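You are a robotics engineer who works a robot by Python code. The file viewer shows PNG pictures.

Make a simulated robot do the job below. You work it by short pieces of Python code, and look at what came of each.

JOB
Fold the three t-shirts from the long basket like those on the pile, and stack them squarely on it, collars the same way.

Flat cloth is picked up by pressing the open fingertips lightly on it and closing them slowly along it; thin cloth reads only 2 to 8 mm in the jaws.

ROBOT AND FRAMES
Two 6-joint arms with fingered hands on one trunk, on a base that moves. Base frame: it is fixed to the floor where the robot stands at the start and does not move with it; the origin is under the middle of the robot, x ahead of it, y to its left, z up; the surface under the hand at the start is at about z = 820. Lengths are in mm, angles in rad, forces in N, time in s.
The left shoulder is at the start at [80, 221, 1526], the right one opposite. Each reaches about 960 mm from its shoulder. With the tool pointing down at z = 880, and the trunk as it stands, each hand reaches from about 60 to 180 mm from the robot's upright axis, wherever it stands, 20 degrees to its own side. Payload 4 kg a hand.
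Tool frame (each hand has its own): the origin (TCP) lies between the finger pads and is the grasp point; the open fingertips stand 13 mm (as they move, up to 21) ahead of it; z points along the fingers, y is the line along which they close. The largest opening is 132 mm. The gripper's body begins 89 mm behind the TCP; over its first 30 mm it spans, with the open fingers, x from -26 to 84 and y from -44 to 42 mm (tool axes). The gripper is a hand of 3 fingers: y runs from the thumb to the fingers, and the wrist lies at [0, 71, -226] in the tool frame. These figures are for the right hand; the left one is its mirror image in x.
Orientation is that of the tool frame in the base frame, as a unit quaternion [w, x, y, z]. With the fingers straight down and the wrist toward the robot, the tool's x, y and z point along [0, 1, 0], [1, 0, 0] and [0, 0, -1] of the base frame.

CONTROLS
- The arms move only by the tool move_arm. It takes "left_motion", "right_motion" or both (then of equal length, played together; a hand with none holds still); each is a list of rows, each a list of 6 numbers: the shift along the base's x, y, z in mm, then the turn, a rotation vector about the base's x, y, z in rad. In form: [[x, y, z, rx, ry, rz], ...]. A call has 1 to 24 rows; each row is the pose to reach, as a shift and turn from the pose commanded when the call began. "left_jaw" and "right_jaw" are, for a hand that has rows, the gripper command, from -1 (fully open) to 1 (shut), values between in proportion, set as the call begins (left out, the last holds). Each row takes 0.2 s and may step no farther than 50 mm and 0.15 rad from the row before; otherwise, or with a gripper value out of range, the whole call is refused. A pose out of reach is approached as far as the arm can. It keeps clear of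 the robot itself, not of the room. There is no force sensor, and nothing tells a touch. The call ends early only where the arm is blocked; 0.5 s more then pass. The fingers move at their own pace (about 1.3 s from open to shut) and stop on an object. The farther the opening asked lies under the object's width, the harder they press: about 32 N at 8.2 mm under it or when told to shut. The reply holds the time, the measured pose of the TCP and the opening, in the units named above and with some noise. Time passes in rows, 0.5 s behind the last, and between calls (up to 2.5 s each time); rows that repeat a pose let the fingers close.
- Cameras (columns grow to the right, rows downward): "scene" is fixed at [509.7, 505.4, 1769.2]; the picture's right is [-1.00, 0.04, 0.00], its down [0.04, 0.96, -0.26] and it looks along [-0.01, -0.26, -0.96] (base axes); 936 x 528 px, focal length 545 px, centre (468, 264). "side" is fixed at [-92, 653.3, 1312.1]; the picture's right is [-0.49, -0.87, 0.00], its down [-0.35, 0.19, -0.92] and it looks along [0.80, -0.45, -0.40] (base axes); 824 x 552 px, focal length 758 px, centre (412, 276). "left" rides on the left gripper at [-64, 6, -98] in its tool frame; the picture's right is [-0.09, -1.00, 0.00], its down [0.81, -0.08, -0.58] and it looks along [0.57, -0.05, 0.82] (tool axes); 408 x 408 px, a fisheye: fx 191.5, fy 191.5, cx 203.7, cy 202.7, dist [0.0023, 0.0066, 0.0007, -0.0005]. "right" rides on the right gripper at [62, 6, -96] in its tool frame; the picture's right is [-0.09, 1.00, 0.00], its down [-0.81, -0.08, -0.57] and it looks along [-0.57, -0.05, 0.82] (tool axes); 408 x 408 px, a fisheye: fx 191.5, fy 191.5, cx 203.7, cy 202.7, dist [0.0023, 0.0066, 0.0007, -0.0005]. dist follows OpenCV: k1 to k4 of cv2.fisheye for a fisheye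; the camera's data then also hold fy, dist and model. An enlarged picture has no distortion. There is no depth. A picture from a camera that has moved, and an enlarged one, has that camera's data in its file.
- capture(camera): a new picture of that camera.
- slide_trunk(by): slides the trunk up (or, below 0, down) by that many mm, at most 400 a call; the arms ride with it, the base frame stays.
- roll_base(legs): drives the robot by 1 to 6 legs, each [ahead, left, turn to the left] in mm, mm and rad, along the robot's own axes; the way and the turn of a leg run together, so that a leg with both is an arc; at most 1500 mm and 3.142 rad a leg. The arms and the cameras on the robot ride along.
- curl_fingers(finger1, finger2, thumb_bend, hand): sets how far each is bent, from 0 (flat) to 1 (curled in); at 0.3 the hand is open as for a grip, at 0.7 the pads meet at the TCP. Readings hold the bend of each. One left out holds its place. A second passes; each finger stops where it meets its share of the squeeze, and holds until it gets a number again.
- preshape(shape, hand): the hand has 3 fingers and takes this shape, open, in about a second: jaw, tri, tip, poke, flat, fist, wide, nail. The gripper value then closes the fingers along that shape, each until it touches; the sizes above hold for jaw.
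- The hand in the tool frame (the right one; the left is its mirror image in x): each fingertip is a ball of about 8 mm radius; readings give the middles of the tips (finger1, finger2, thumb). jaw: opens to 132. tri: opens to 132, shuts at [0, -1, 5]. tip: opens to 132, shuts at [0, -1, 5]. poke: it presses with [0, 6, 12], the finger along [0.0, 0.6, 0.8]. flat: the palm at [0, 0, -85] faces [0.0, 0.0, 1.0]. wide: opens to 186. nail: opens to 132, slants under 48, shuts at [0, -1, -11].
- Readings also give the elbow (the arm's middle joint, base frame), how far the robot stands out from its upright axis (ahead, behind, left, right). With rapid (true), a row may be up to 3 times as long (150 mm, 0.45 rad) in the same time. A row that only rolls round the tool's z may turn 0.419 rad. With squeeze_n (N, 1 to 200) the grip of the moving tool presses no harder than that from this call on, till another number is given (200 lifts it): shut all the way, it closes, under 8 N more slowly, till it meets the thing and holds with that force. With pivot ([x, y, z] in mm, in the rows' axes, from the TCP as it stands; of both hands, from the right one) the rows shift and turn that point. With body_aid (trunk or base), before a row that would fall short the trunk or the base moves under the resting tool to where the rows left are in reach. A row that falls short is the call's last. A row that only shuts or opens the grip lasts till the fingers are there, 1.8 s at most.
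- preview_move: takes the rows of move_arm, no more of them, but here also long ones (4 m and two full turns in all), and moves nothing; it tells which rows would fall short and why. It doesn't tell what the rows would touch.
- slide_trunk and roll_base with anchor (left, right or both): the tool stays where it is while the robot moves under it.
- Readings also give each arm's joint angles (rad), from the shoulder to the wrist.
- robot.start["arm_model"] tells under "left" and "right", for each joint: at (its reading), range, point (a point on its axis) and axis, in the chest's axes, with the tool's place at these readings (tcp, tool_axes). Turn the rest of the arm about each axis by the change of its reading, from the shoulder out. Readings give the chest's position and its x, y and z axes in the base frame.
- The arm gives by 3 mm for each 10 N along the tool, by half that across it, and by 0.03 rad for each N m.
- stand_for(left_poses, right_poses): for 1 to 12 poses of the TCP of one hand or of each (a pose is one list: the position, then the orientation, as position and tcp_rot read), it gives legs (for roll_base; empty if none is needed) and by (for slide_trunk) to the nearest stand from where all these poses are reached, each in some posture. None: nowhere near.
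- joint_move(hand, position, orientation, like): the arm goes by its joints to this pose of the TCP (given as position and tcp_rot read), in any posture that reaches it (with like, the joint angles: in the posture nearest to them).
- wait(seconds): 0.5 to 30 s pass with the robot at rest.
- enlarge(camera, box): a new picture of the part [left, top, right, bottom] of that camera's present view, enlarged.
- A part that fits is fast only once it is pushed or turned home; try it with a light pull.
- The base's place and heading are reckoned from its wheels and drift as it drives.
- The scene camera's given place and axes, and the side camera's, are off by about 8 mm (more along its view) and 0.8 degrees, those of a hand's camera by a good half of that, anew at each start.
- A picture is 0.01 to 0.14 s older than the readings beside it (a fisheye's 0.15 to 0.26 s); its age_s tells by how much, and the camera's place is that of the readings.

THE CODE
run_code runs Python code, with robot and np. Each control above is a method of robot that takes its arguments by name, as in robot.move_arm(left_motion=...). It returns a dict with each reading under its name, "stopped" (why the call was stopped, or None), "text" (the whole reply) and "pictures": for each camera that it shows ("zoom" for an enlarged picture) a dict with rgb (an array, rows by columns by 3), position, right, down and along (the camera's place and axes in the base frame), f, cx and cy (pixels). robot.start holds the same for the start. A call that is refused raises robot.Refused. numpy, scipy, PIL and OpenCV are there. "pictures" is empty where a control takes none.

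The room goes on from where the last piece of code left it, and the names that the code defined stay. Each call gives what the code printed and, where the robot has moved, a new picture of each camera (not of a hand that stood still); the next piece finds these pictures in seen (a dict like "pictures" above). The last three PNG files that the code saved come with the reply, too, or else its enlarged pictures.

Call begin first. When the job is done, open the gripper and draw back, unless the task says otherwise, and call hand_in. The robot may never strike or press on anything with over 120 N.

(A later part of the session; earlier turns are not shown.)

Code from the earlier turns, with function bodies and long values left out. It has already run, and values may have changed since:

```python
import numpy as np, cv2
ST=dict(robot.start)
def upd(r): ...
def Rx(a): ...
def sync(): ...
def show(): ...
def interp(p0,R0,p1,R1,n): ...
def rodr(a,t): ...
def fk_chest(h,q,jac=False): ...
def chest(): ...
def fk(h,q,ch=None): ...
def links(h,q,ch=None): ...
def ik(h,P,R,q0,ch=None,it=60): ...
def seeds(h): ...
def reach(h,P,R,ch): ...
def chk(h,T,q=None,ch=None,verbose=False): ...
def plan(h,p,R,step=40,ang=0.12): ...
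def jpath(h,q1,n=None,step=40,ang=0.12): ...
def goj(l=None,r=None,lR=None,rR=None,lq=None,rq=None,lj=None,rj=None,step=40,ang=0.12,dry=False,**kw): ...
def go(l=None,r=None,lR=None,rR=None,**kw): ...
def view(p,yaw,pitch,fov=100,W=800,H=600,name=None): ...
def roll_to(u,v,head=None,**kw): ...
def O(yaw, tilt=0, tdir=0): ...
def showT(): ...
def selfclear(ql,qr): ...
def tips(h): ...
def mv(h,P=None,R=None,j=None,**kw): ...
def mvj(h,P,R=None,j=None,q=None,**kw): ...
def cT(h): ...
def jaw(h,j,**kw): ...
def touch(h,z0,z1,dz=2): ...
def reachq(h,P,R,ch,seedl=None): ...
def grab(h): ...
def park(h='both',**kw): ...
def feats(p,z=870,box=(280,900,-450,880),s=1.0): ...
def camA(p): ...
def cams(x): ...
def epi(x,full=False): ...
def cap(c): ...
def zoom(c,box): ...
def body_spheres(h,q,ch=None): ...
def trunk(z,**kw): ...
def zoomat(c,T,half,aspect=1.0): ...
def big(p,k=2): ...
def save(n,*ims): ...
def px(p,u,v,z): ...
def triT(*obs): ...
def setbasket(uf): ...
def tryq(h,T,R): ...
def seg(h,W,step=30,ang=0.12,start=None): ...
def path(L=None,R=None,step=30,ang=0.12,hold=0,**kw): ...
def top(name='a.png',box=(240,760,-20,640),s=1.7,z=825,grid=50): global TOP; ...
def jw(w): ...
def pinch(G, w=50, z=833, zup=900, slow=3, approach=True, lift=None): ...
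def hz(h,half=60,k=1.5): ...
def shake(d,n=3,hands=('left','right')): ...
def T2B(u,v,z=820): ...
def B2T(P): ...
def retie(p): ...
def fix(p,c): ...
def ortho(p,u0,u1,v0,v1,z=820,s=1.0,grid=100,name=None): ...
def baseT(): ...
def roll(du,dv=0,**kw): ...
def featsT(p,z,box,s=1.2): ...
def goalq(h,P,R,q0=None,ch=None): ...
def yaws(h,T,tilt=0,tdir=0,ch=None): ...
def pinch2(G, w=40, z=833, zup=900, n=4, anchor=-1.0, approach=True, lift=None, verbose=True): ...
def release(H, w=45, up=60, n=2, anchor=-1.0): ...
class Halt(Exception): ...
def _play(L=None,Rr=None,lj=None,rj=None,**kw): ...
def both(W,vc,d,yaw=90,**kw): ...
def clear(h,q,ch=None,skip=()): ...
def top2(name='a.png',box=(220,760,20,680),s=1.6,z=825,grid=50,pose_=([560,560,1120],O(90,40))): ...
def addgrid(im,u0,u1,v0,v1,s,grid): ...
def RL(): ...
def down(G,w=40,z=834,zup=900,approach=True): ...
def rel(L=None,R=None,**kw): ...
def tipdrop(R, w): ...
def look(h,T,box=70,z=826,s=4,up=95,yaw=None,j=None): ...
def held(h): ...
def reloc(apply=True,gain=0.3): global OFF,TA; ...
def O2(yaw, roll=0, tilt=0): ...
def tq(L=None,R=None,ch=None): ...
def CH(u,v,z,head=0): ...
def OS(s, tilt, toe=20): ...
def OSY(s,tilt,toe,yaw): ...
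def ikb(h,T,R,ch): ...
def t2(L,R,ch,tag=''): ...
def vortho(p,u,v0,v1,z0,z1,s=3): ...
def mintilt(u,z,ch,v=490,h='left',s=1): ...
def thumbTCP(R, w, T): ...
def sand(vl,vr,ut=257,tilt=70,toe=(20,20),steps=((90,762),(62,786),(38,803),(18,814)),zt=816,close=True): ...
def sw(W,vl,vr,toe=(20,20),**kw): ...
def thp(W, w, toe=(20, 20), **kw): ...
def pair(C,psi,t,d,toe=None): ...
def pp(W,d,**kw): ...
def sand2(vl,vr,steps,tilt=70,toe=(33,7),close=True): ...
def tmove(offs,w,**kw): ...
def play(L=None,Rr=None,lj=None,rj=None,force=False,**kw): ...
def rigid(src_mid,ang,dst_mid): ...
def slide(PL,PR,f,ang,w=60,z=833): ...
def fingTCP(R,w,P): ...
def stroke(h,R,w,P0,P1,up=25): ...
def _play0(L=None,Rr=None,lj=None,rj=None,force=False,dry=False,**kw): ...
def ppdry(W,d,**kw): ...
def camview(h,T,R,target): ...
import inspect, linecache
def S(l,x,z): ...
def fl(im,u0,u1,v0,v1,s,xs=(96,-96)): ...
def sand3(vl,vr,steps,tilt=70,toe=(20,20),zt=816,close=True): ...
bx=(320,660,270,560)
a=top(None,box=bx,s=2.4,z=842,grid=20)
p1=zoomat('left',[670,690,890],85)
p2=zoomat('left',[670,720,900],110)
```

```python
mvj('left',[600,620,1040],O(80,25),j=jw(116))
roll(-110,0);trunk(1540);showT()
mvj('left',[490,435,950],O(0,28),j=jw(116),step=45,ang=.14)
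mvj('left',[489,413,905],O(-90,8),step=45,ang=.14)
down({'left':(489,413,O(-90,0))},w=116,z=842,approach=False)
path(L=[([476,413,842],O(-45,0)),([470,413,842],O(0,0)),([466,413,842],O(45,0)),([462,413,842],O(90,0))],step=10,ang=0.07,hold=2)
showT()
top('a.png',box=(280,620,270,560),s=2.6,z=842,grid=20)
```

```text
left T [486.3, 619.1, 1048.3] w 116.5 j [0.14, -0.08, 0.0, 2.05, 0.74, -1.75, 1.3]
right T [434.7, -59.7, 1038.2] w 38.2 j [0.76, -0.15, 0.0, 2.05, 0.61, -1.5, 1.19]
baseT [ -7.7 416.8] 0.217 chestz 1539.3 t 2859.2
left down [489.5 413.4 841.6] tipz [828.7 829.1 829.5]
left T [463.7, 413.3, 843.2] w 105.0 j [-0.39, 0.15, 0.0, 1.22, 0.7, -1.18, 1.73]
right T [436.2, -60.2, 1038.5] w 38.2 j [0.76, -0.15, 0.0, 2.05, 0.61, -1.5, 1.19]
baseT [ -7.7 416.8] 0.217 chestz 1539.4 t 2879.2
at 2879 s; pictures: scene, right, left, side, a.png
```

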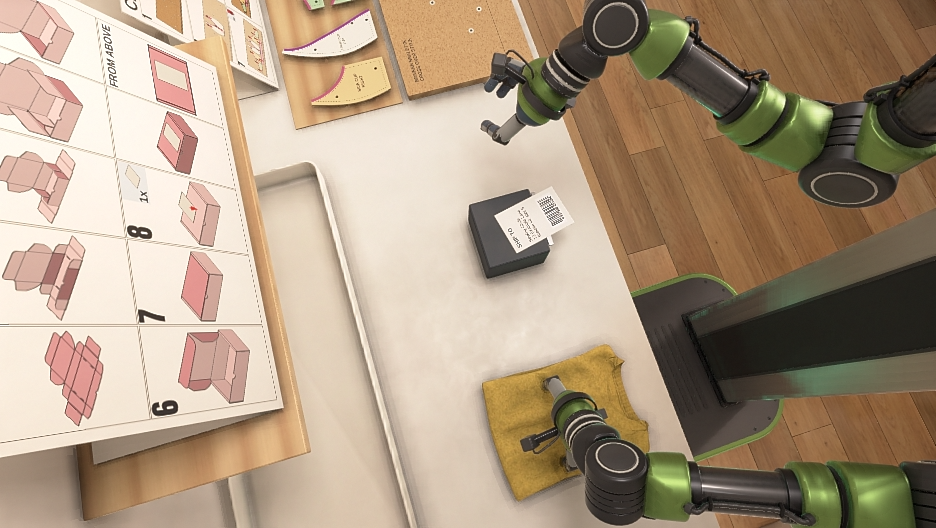

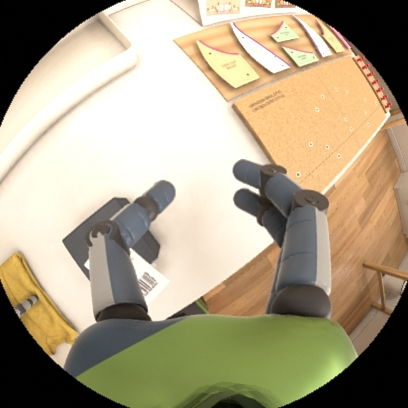

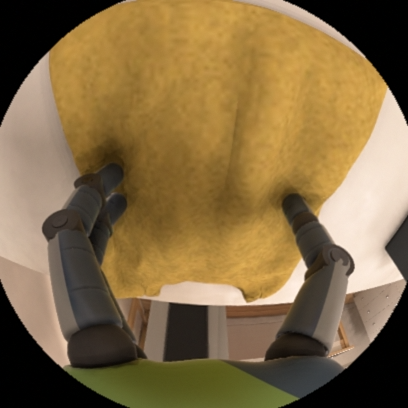

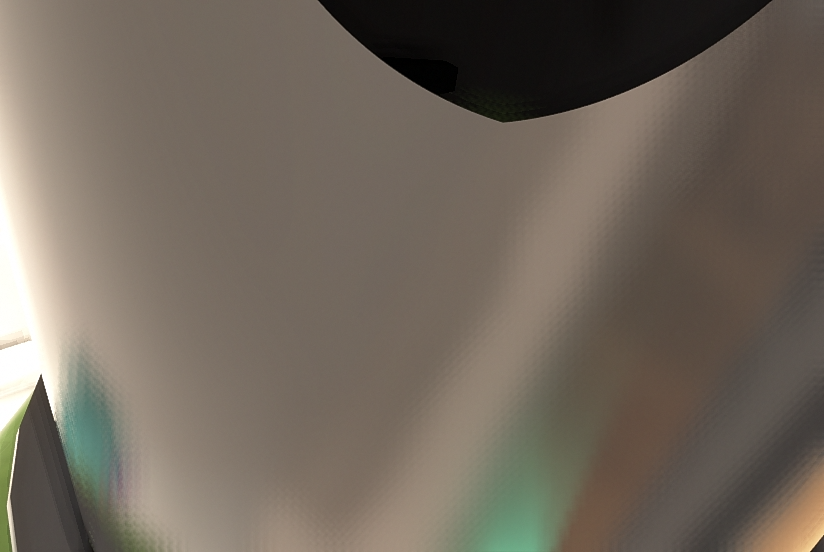

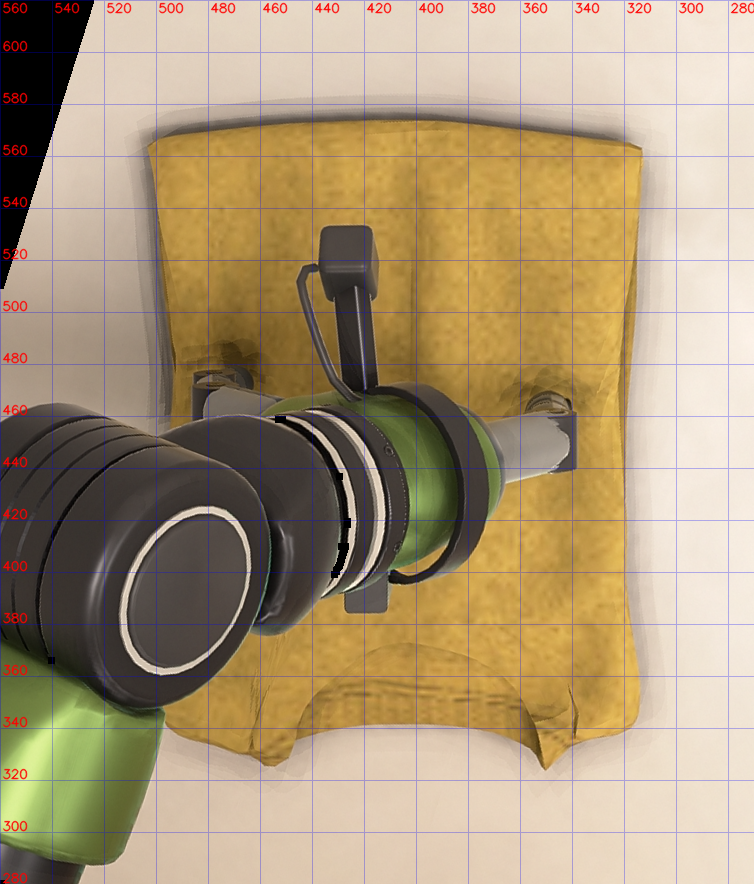

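```python
path(L=[([462,412,843],O(90,0))],lj=jw(126),hold=3);print(ST['left_grip_width'])
rel([0,0,70],None,step=20);park('left')
save('a.png',top(None,box=(280,620,270,560),s=2.4,z=842,grid=20),zoomat('scene',[450,412,840],80)['rgb'][:,150:790])
```

```text
126.7
at 2886 s; pictures: scene, left, side, a.png
```

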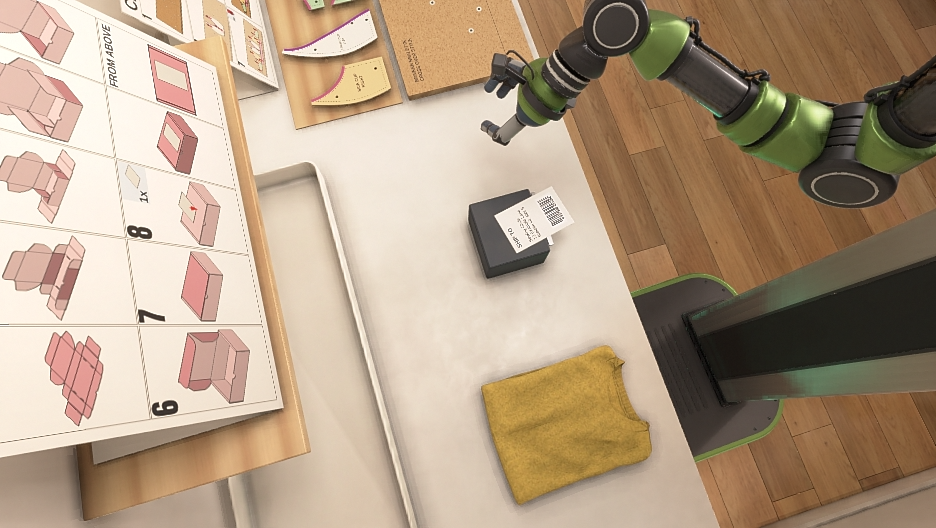

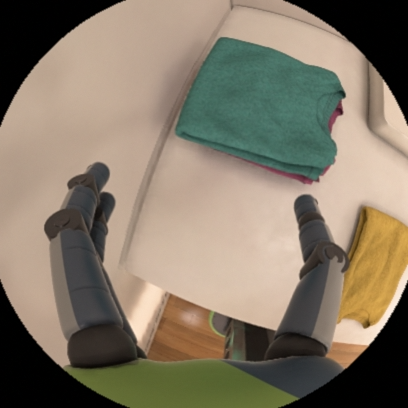

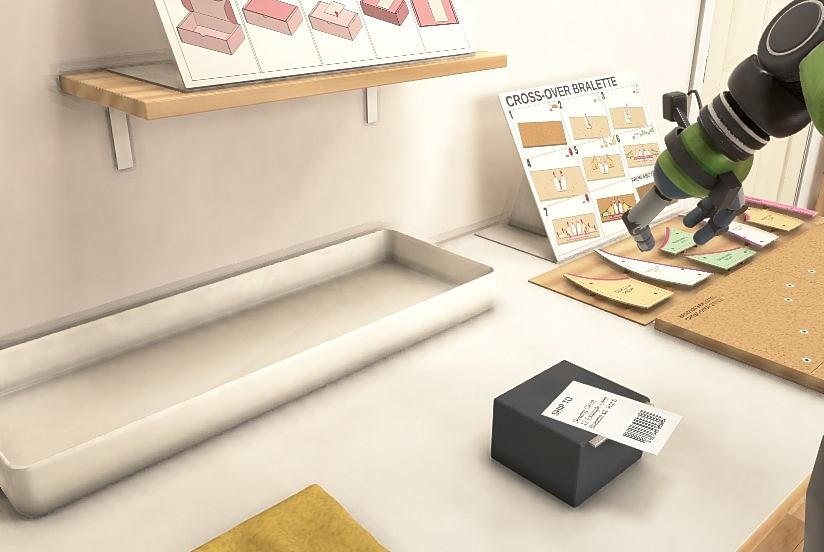

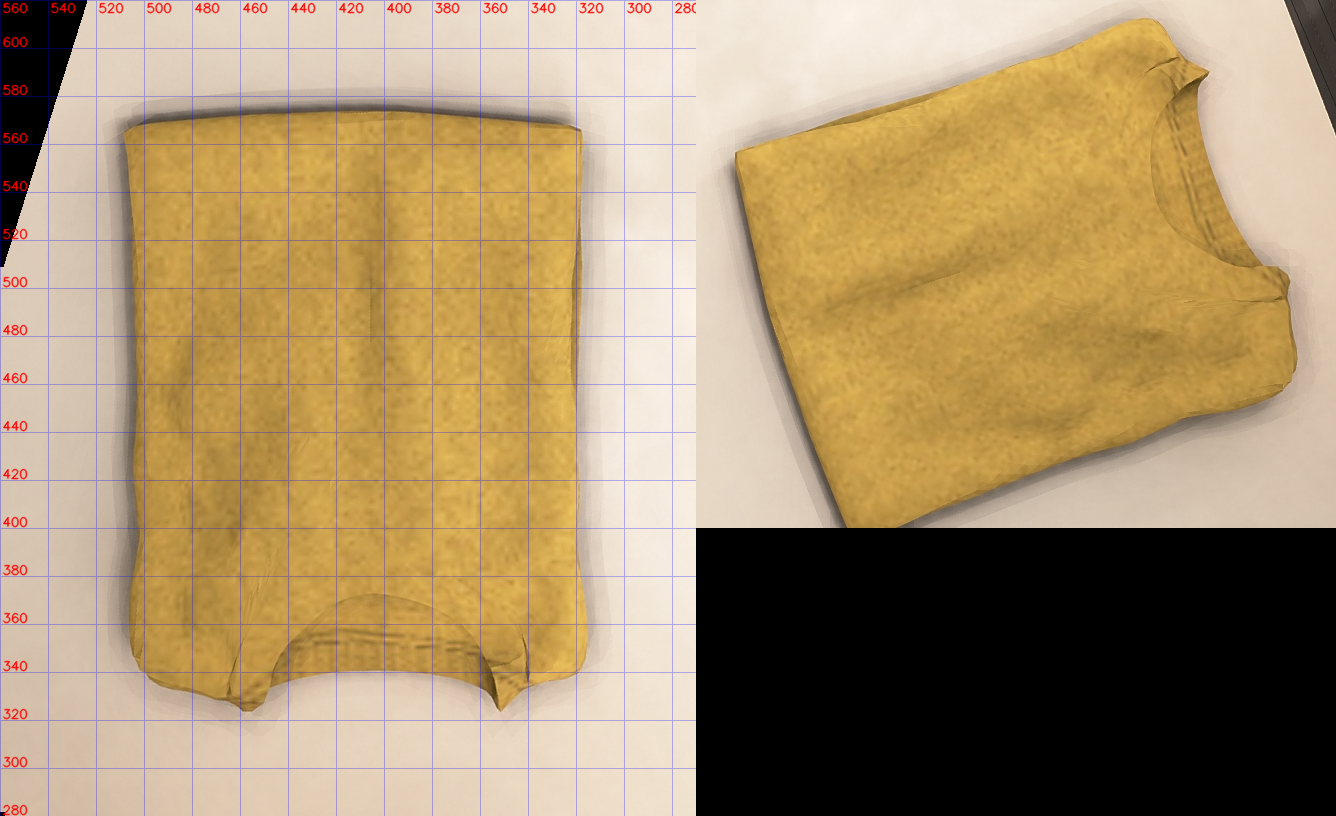

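```python
mvj('left',[450,430,950],O(90,14),j=jw(116))
down({'left':(455,412,O(90,0))},w=116,z=843,zup=900)
path(L=[([340,413,843],O(90,0))],step=8,ang=0.03,hold=2);print(ST['left_grip_width'])
rel([0,0,70],None,step=20);park('left')
top('a.png',box=(180,500,270,560),s=2.6,z=838,grid=20)
```

```text
left down [455.7 412.3 843.4] tipz [831.  830.8 831.5]
107.2
at 2899 s; pictures: scene, left, side, a.png
```

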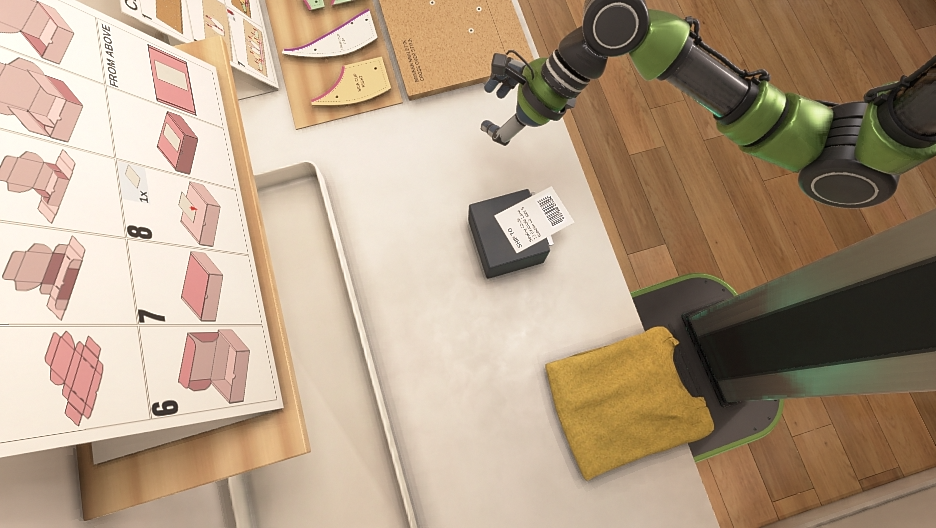

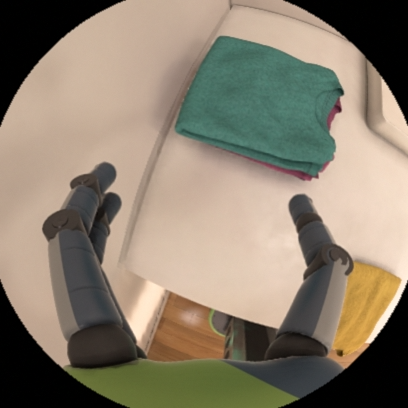

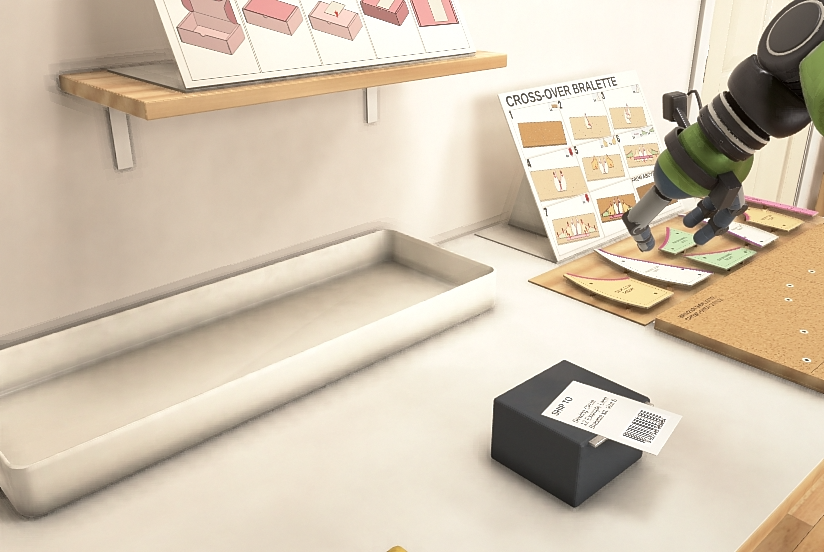

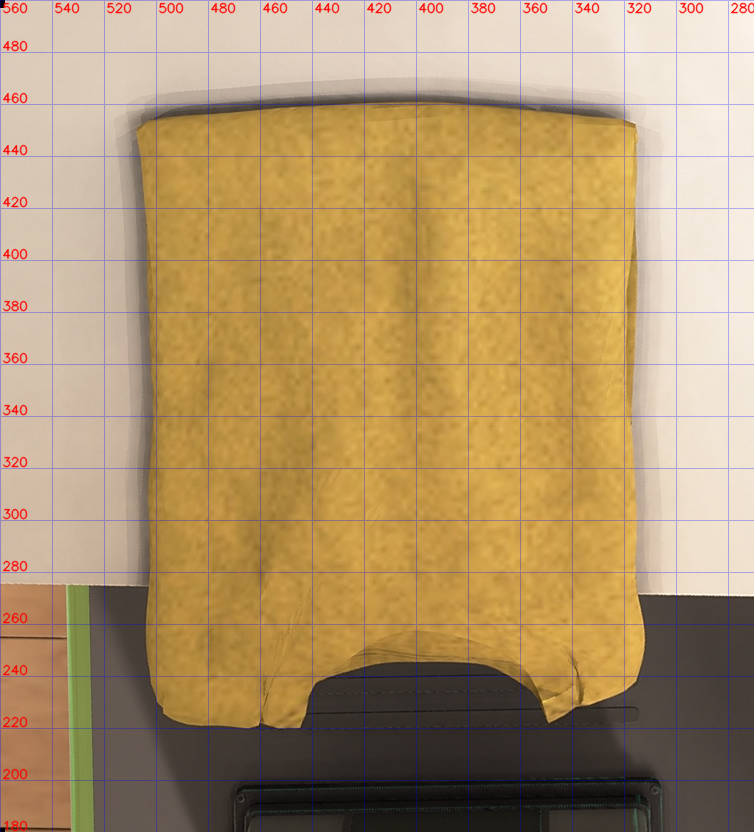

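```python
roll(-160,-4);showT()
mvj('right',cT('right')+[0,0,0],j=jw(100))
RL();reloc(True,gain=0.8)
mvj('right',[240,230,1060],O(-60,45),j=jw(40),step=45,ang=.14)
trunk(1500);showT()
Rl,Rr=OS(1,70,33),OS(-1,70,7)
goj(l=T2B(220,560,1000),lR=OS(1,55,30),r=T2B(220,270,1010),rR=OS(-1,55,12),step=45,ang=.14,lj=jw(40),rj=jw(40))
goj(l=T2B(165,520,900),lR=OS(1,62,30),r=T2B(165,315,900),rR=OS(-1,62,10),step=45,ang=.14,lj=jw(120),rj=jw(120))
goj(l=T2B(*thumbTCP(Rl,120,[166,480,750])),lR=Rl,r=T2B(*thumbTCP(Rr,120,[165,340,750])),rR=Rr,step=30,ang=.1);upd(robot.wait(seconds=0.5))
pL=zoomat('left',[250,427,805],85);pR=zoomat('right',[250,392,805],85)
save('a.png',big(pL,2),big(pR,2));showT()
```

```text
left T [320.2, 767.2, 1040.5] w 116.6 j [0.42, -0.17, 0.0, 2.07, 0.6, -1.5, 1.2]
right T [276.4, -65.2, 1038.7] w 38.2 j [0.76, -0.15, 0.0, 2.05, 0.61, -1.5, 1.19]
baseT [-169.2  407.7] 0.209 chestz 1538.5 t 2901.4
reloc [0.31, 1.685, -0.01] inl 24
reloc [-0.034, 0.499, -0.003] inl 24
left T [314.7, 763.9, 1002.4] w 116.6 j [0.42, -0.17, 0.0, 2.07, 0.6, -1.5, 1.2]
right T [241.6, 232.7, 1022.8] w 40.2 j [0.09, -0.5, 0.0, 2.34, 0.61, -1.51, 0.81]
baseT [-173.1  401.4] 0.209 chestz 1500.0 t 2910.1
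left T [186.1, 481.2, 815.8] w 120.2 j [-0.18, -0.5, 0.0, 1.53, 0.63, -0.64, -0.77]
right T [185.8, 338.5, 813.1] w 120.0 j [-0.95, -0.46, 0.0, 1.55, -0.53, -0.77, 1.19]
baseT [-173.1  401.4] 0.209 chestz 1500.8 t 2917.7
at 2918 s; pictures: scene, right, left, side, a.png
```

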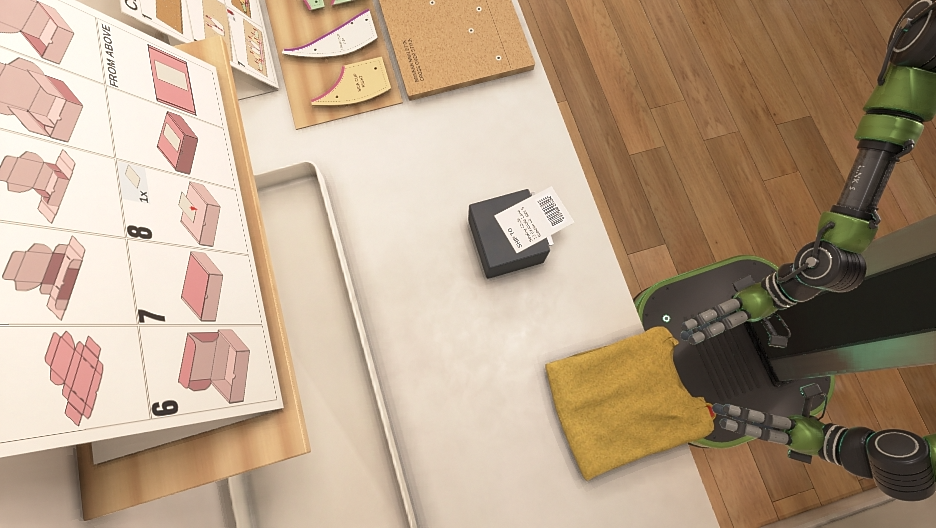

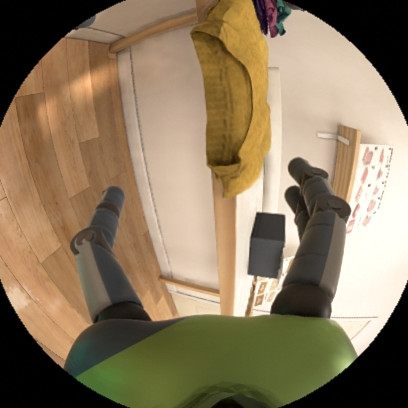

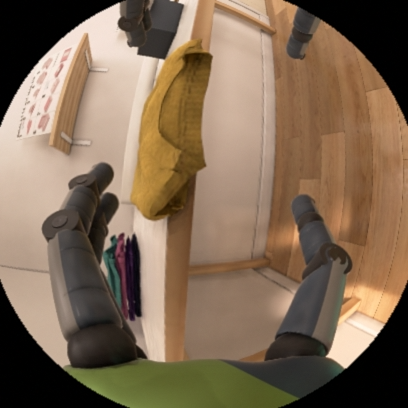

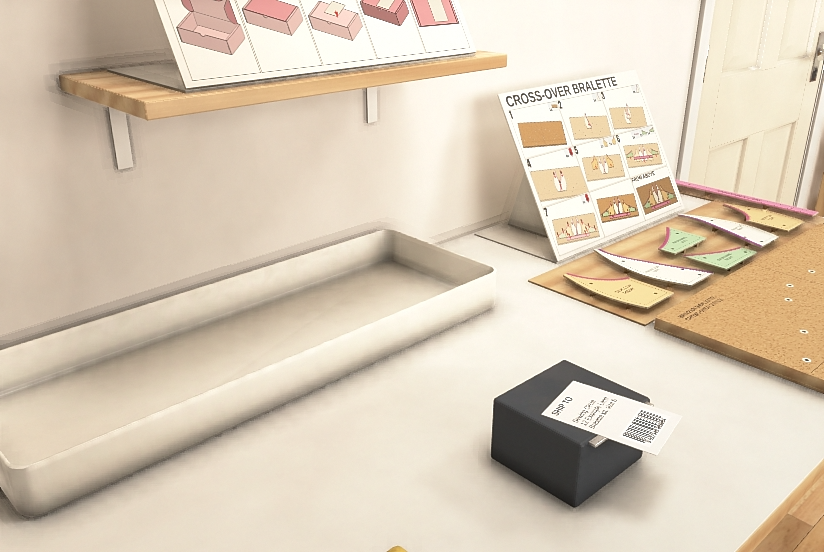

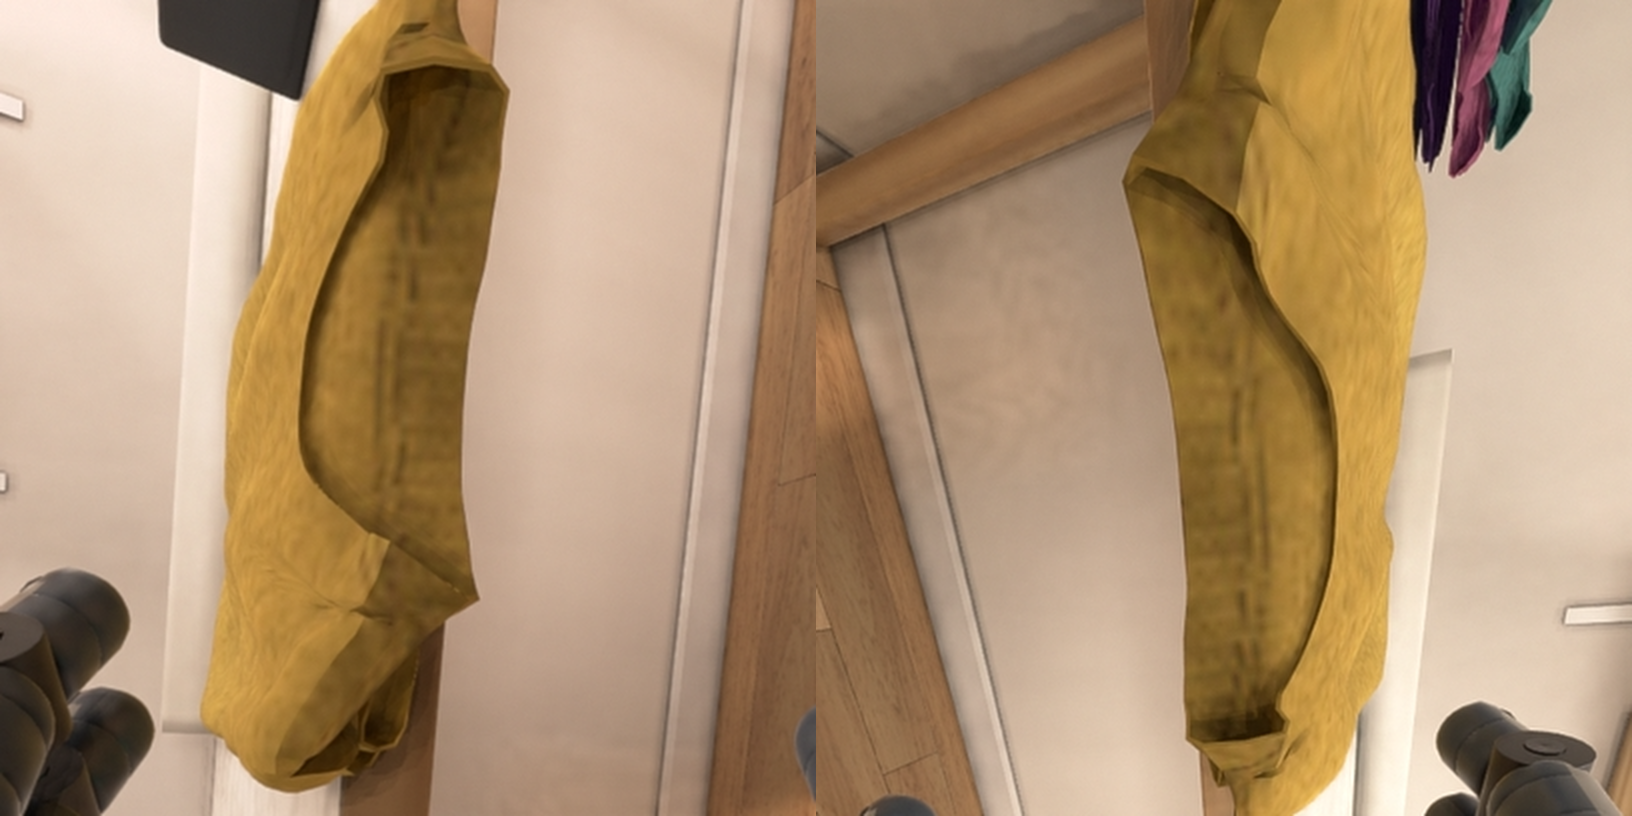

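```python
print(triT((pL,477/2,600/2),(pR,(1124-816)/2,182/2)),triT((pL,508/2,92/2),(pR,(1186-816)/2,738/2)))
sand2(480,340,[(120,270,752),(100,270,775),(88,260,787),(66,258,800),(44,258,810)],close=False)
pL=zoomat('left',[255,467,820],85);pR=zoomat('right',[255,352,820],85)
save('a.png',big(pL,2),big(pR,2))
```

```text
(array([219.2, 455.2, 803. ]), array([0.2, 0.2])) (array([221. , 344.9, 805.1]), array([0., 0.]))
clearance (2, 'fing', 'table', 'left', 1) self (41, 'cam', 'cam', 0) margin 0.85
120 [[272.0, 482.0, 752.0], [270.0, 339.0, 750.0]]
clearance (7, 'fing', 'table', 'left', 0) self (42, 'cam', 'cam', 0) margin 0.84
100 [[275.0, 482.0, 781.0], [272.0, 339.0, 774.0]]
88 [[262.0, 482.0, 787.0], [259.0, 339.0, 783.0]]
66 [[258.0, 483.0, 798.0], [256.0, 337.0, 798.0]]
44 [[261.0, 485.0, 827.0], [259.0, 338.0, 826.0]]
at 2925 s; pictures: scene, right, left, side, a.png
```

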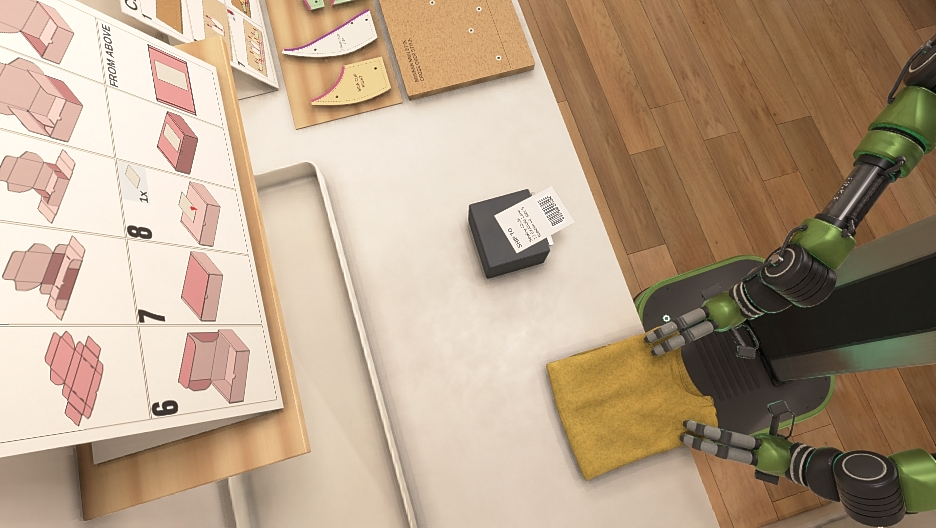

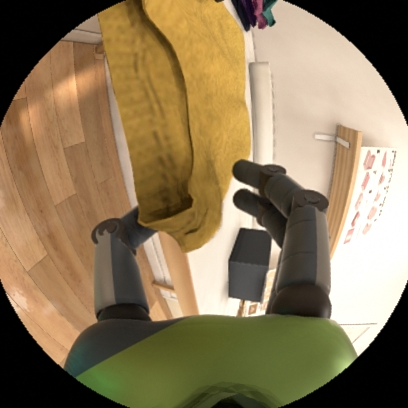

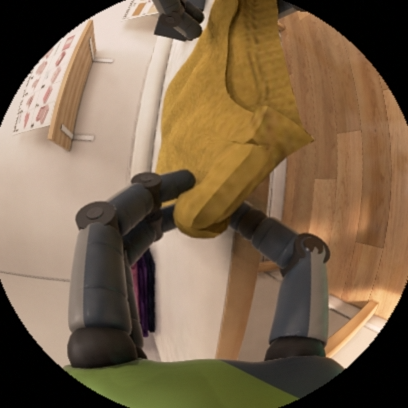

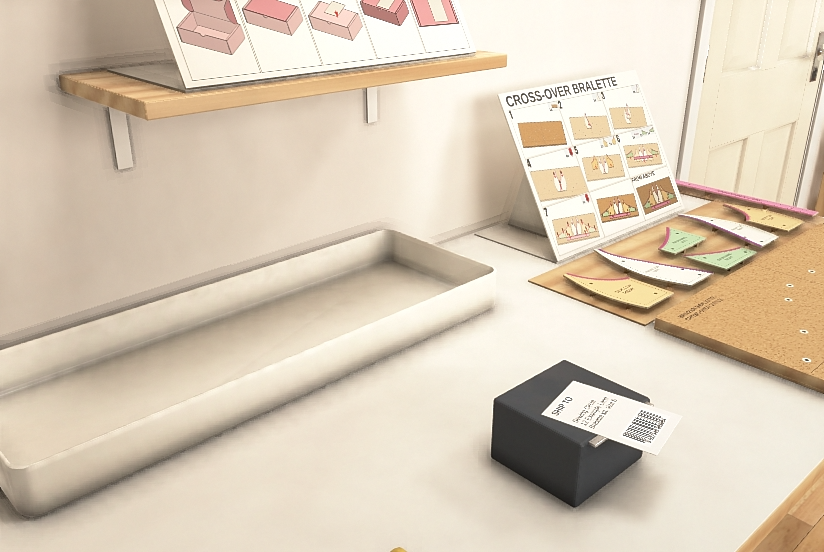

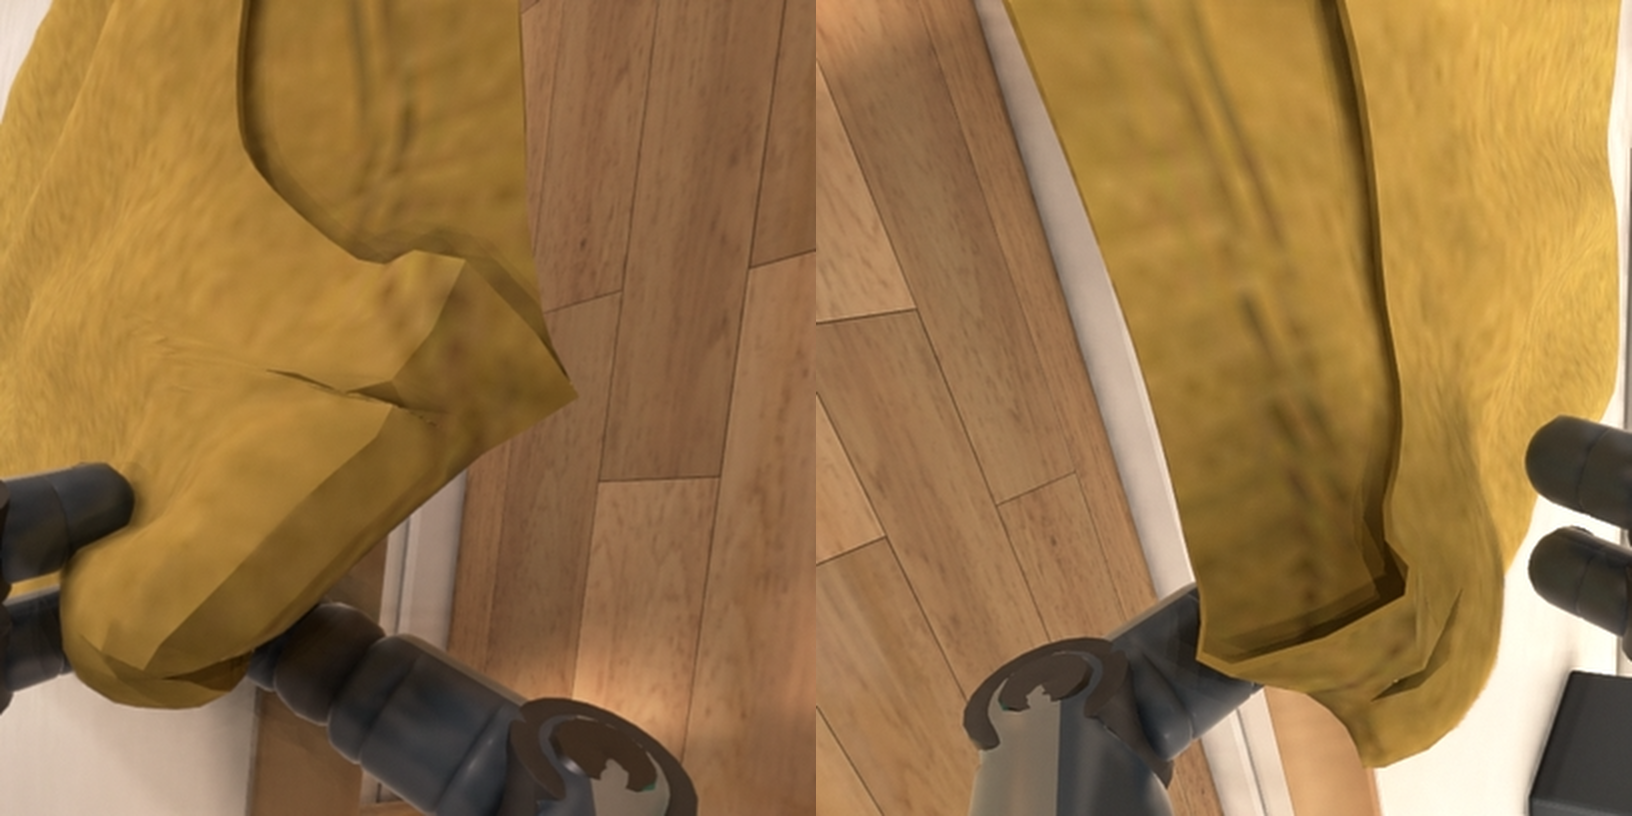

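```python
print(ST['left_grip_width'],ST['right_grip_width'],np.round(tips('left')),np.round(tips('right')))
path(L=[(thumbTCP(Rl,26,[259,480,815]),Rl)],R=[(thumbTCP(Rr,26,[258,340,815]),Rr)],lj=jw(26),rj=jw(26),step=8)
path(L=[(thumbTCP(Rl,10,[259,480,817]),Rl)],R=[(thumbTCP(Rr,10,[258,340,817]),Rr)],lj=1,rj=1,step=8,hold=3)
print(held('left'),held('right'),cT('left'),cT('right'));showT()
save('b.png',top(None,box=(180,500,270,560),s=2.2,z=838,grid=20))
D=float(cT('left')[1]-cT('right')[1]);vc=float(cT('left')[1]+cT('right')[1])/2;print(D,vc)
pp([(260,vc,860,0,68),(300,vc,940,0,60)],D,step=15,hold=2)
print(held('left'),held('right'))
save('a.png',big(cap('left'),2),big(cap('right'),2))
```

```text
31.7 33.6 [[269. 473. 860.]
 [281. 494. 856.]
 [261. 485. 827.]] [[276. 350. 866.]
 [279. 327. 866.]
 [259. 338. 826.]]
20.6 20.1 [260.07 482.45 830.98] [258.42 339.45 831.21]
left T [258.9, 483.7, 832.5] w 11.8 j [-0.11, -0.35, 0.0, 1.51, 0.58, -0.78, -0.75]
right T [257.3, 338.8, 831.9] w 5.2 j [-0.65, -0.37, 0.0, 1.56, -0.35, -0.73, 0.78]
baseT [-173.2  401.4] 0.209 chestz 1500.8 t 2928.7
142.99928770289074 410.9512318061221
21.5 18.8
at 2933 s; pictures: scene, right, left, side, b.png, a.png
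```

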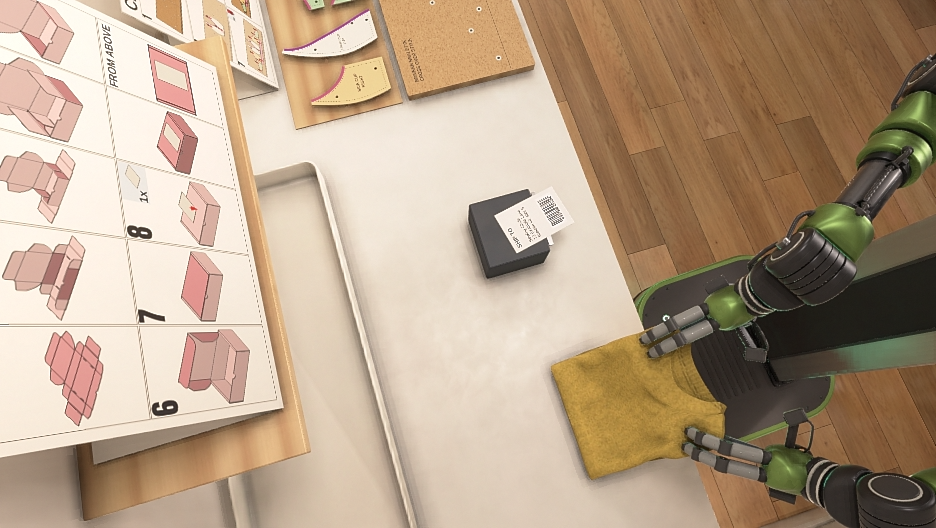

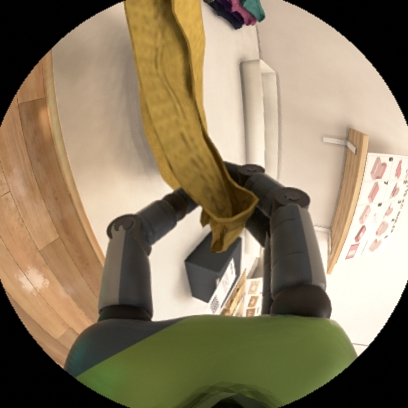

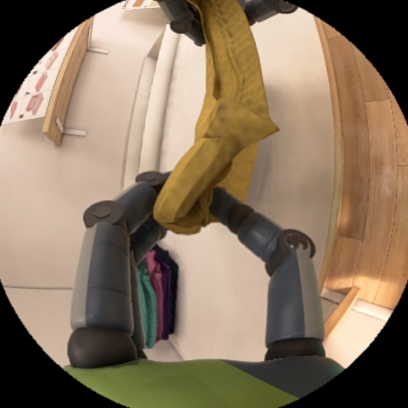

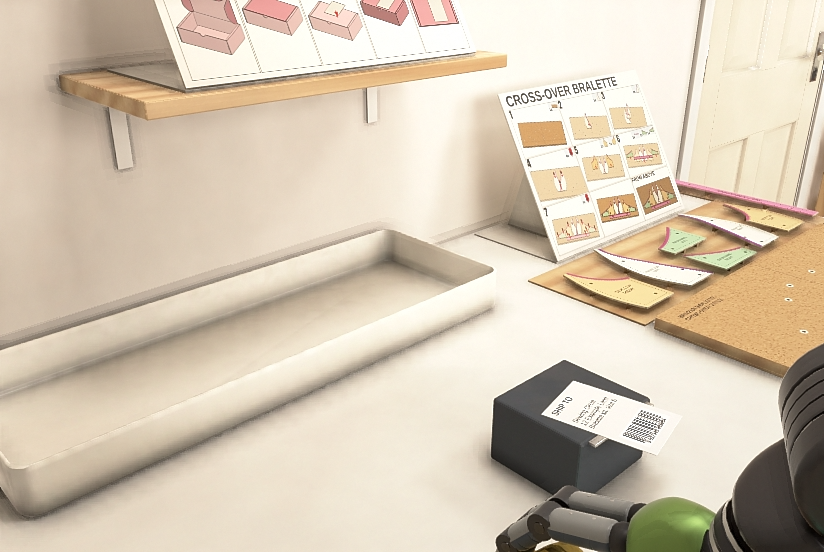

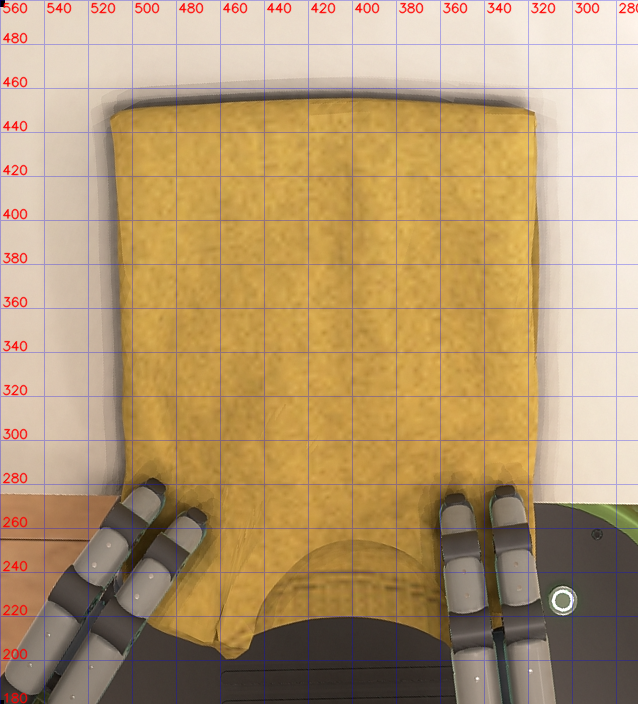

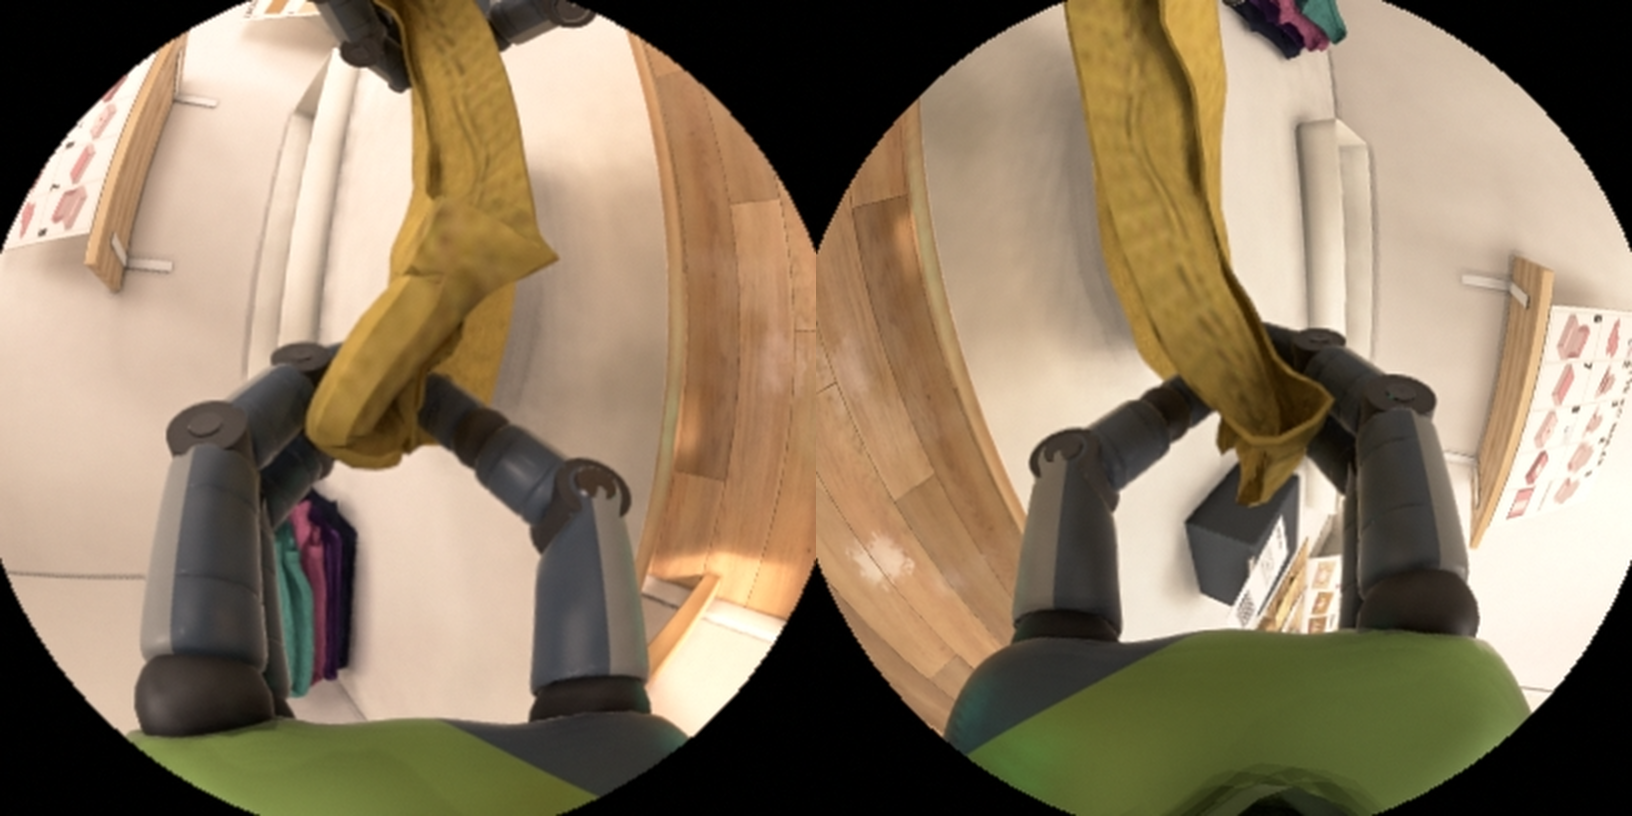

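```python
pp([(330,vc,1005,0,58),(300,vc,1058,0,60),(275,vc,1075,0,62)],D,step=15,hold=1)
trunk(1540)
r=roll(290,88);print(r['stopped']);showT()
print(held('left'),held('right'),ST['stands out'])
```

```text
None
left T [560.4, 575.7, 1116.5] w 9.6 j [-0.1, -0.35, 0.0, 2.31, 0.41, -1.62, -0.3]
right T [559.3, 430.5, 1111.2] w 4.8 j [-0.55, -0.36, 0.0, 2.35, -0.11, -1.61, 0.45]
baseT [108.4 496.2] 0.206 chestz 1538.4 t 2940.6
21.5 18.8 [478.0, 290.0, 300.0, 346.0]
at 2941 s; pictures: scene, right, left, side
```

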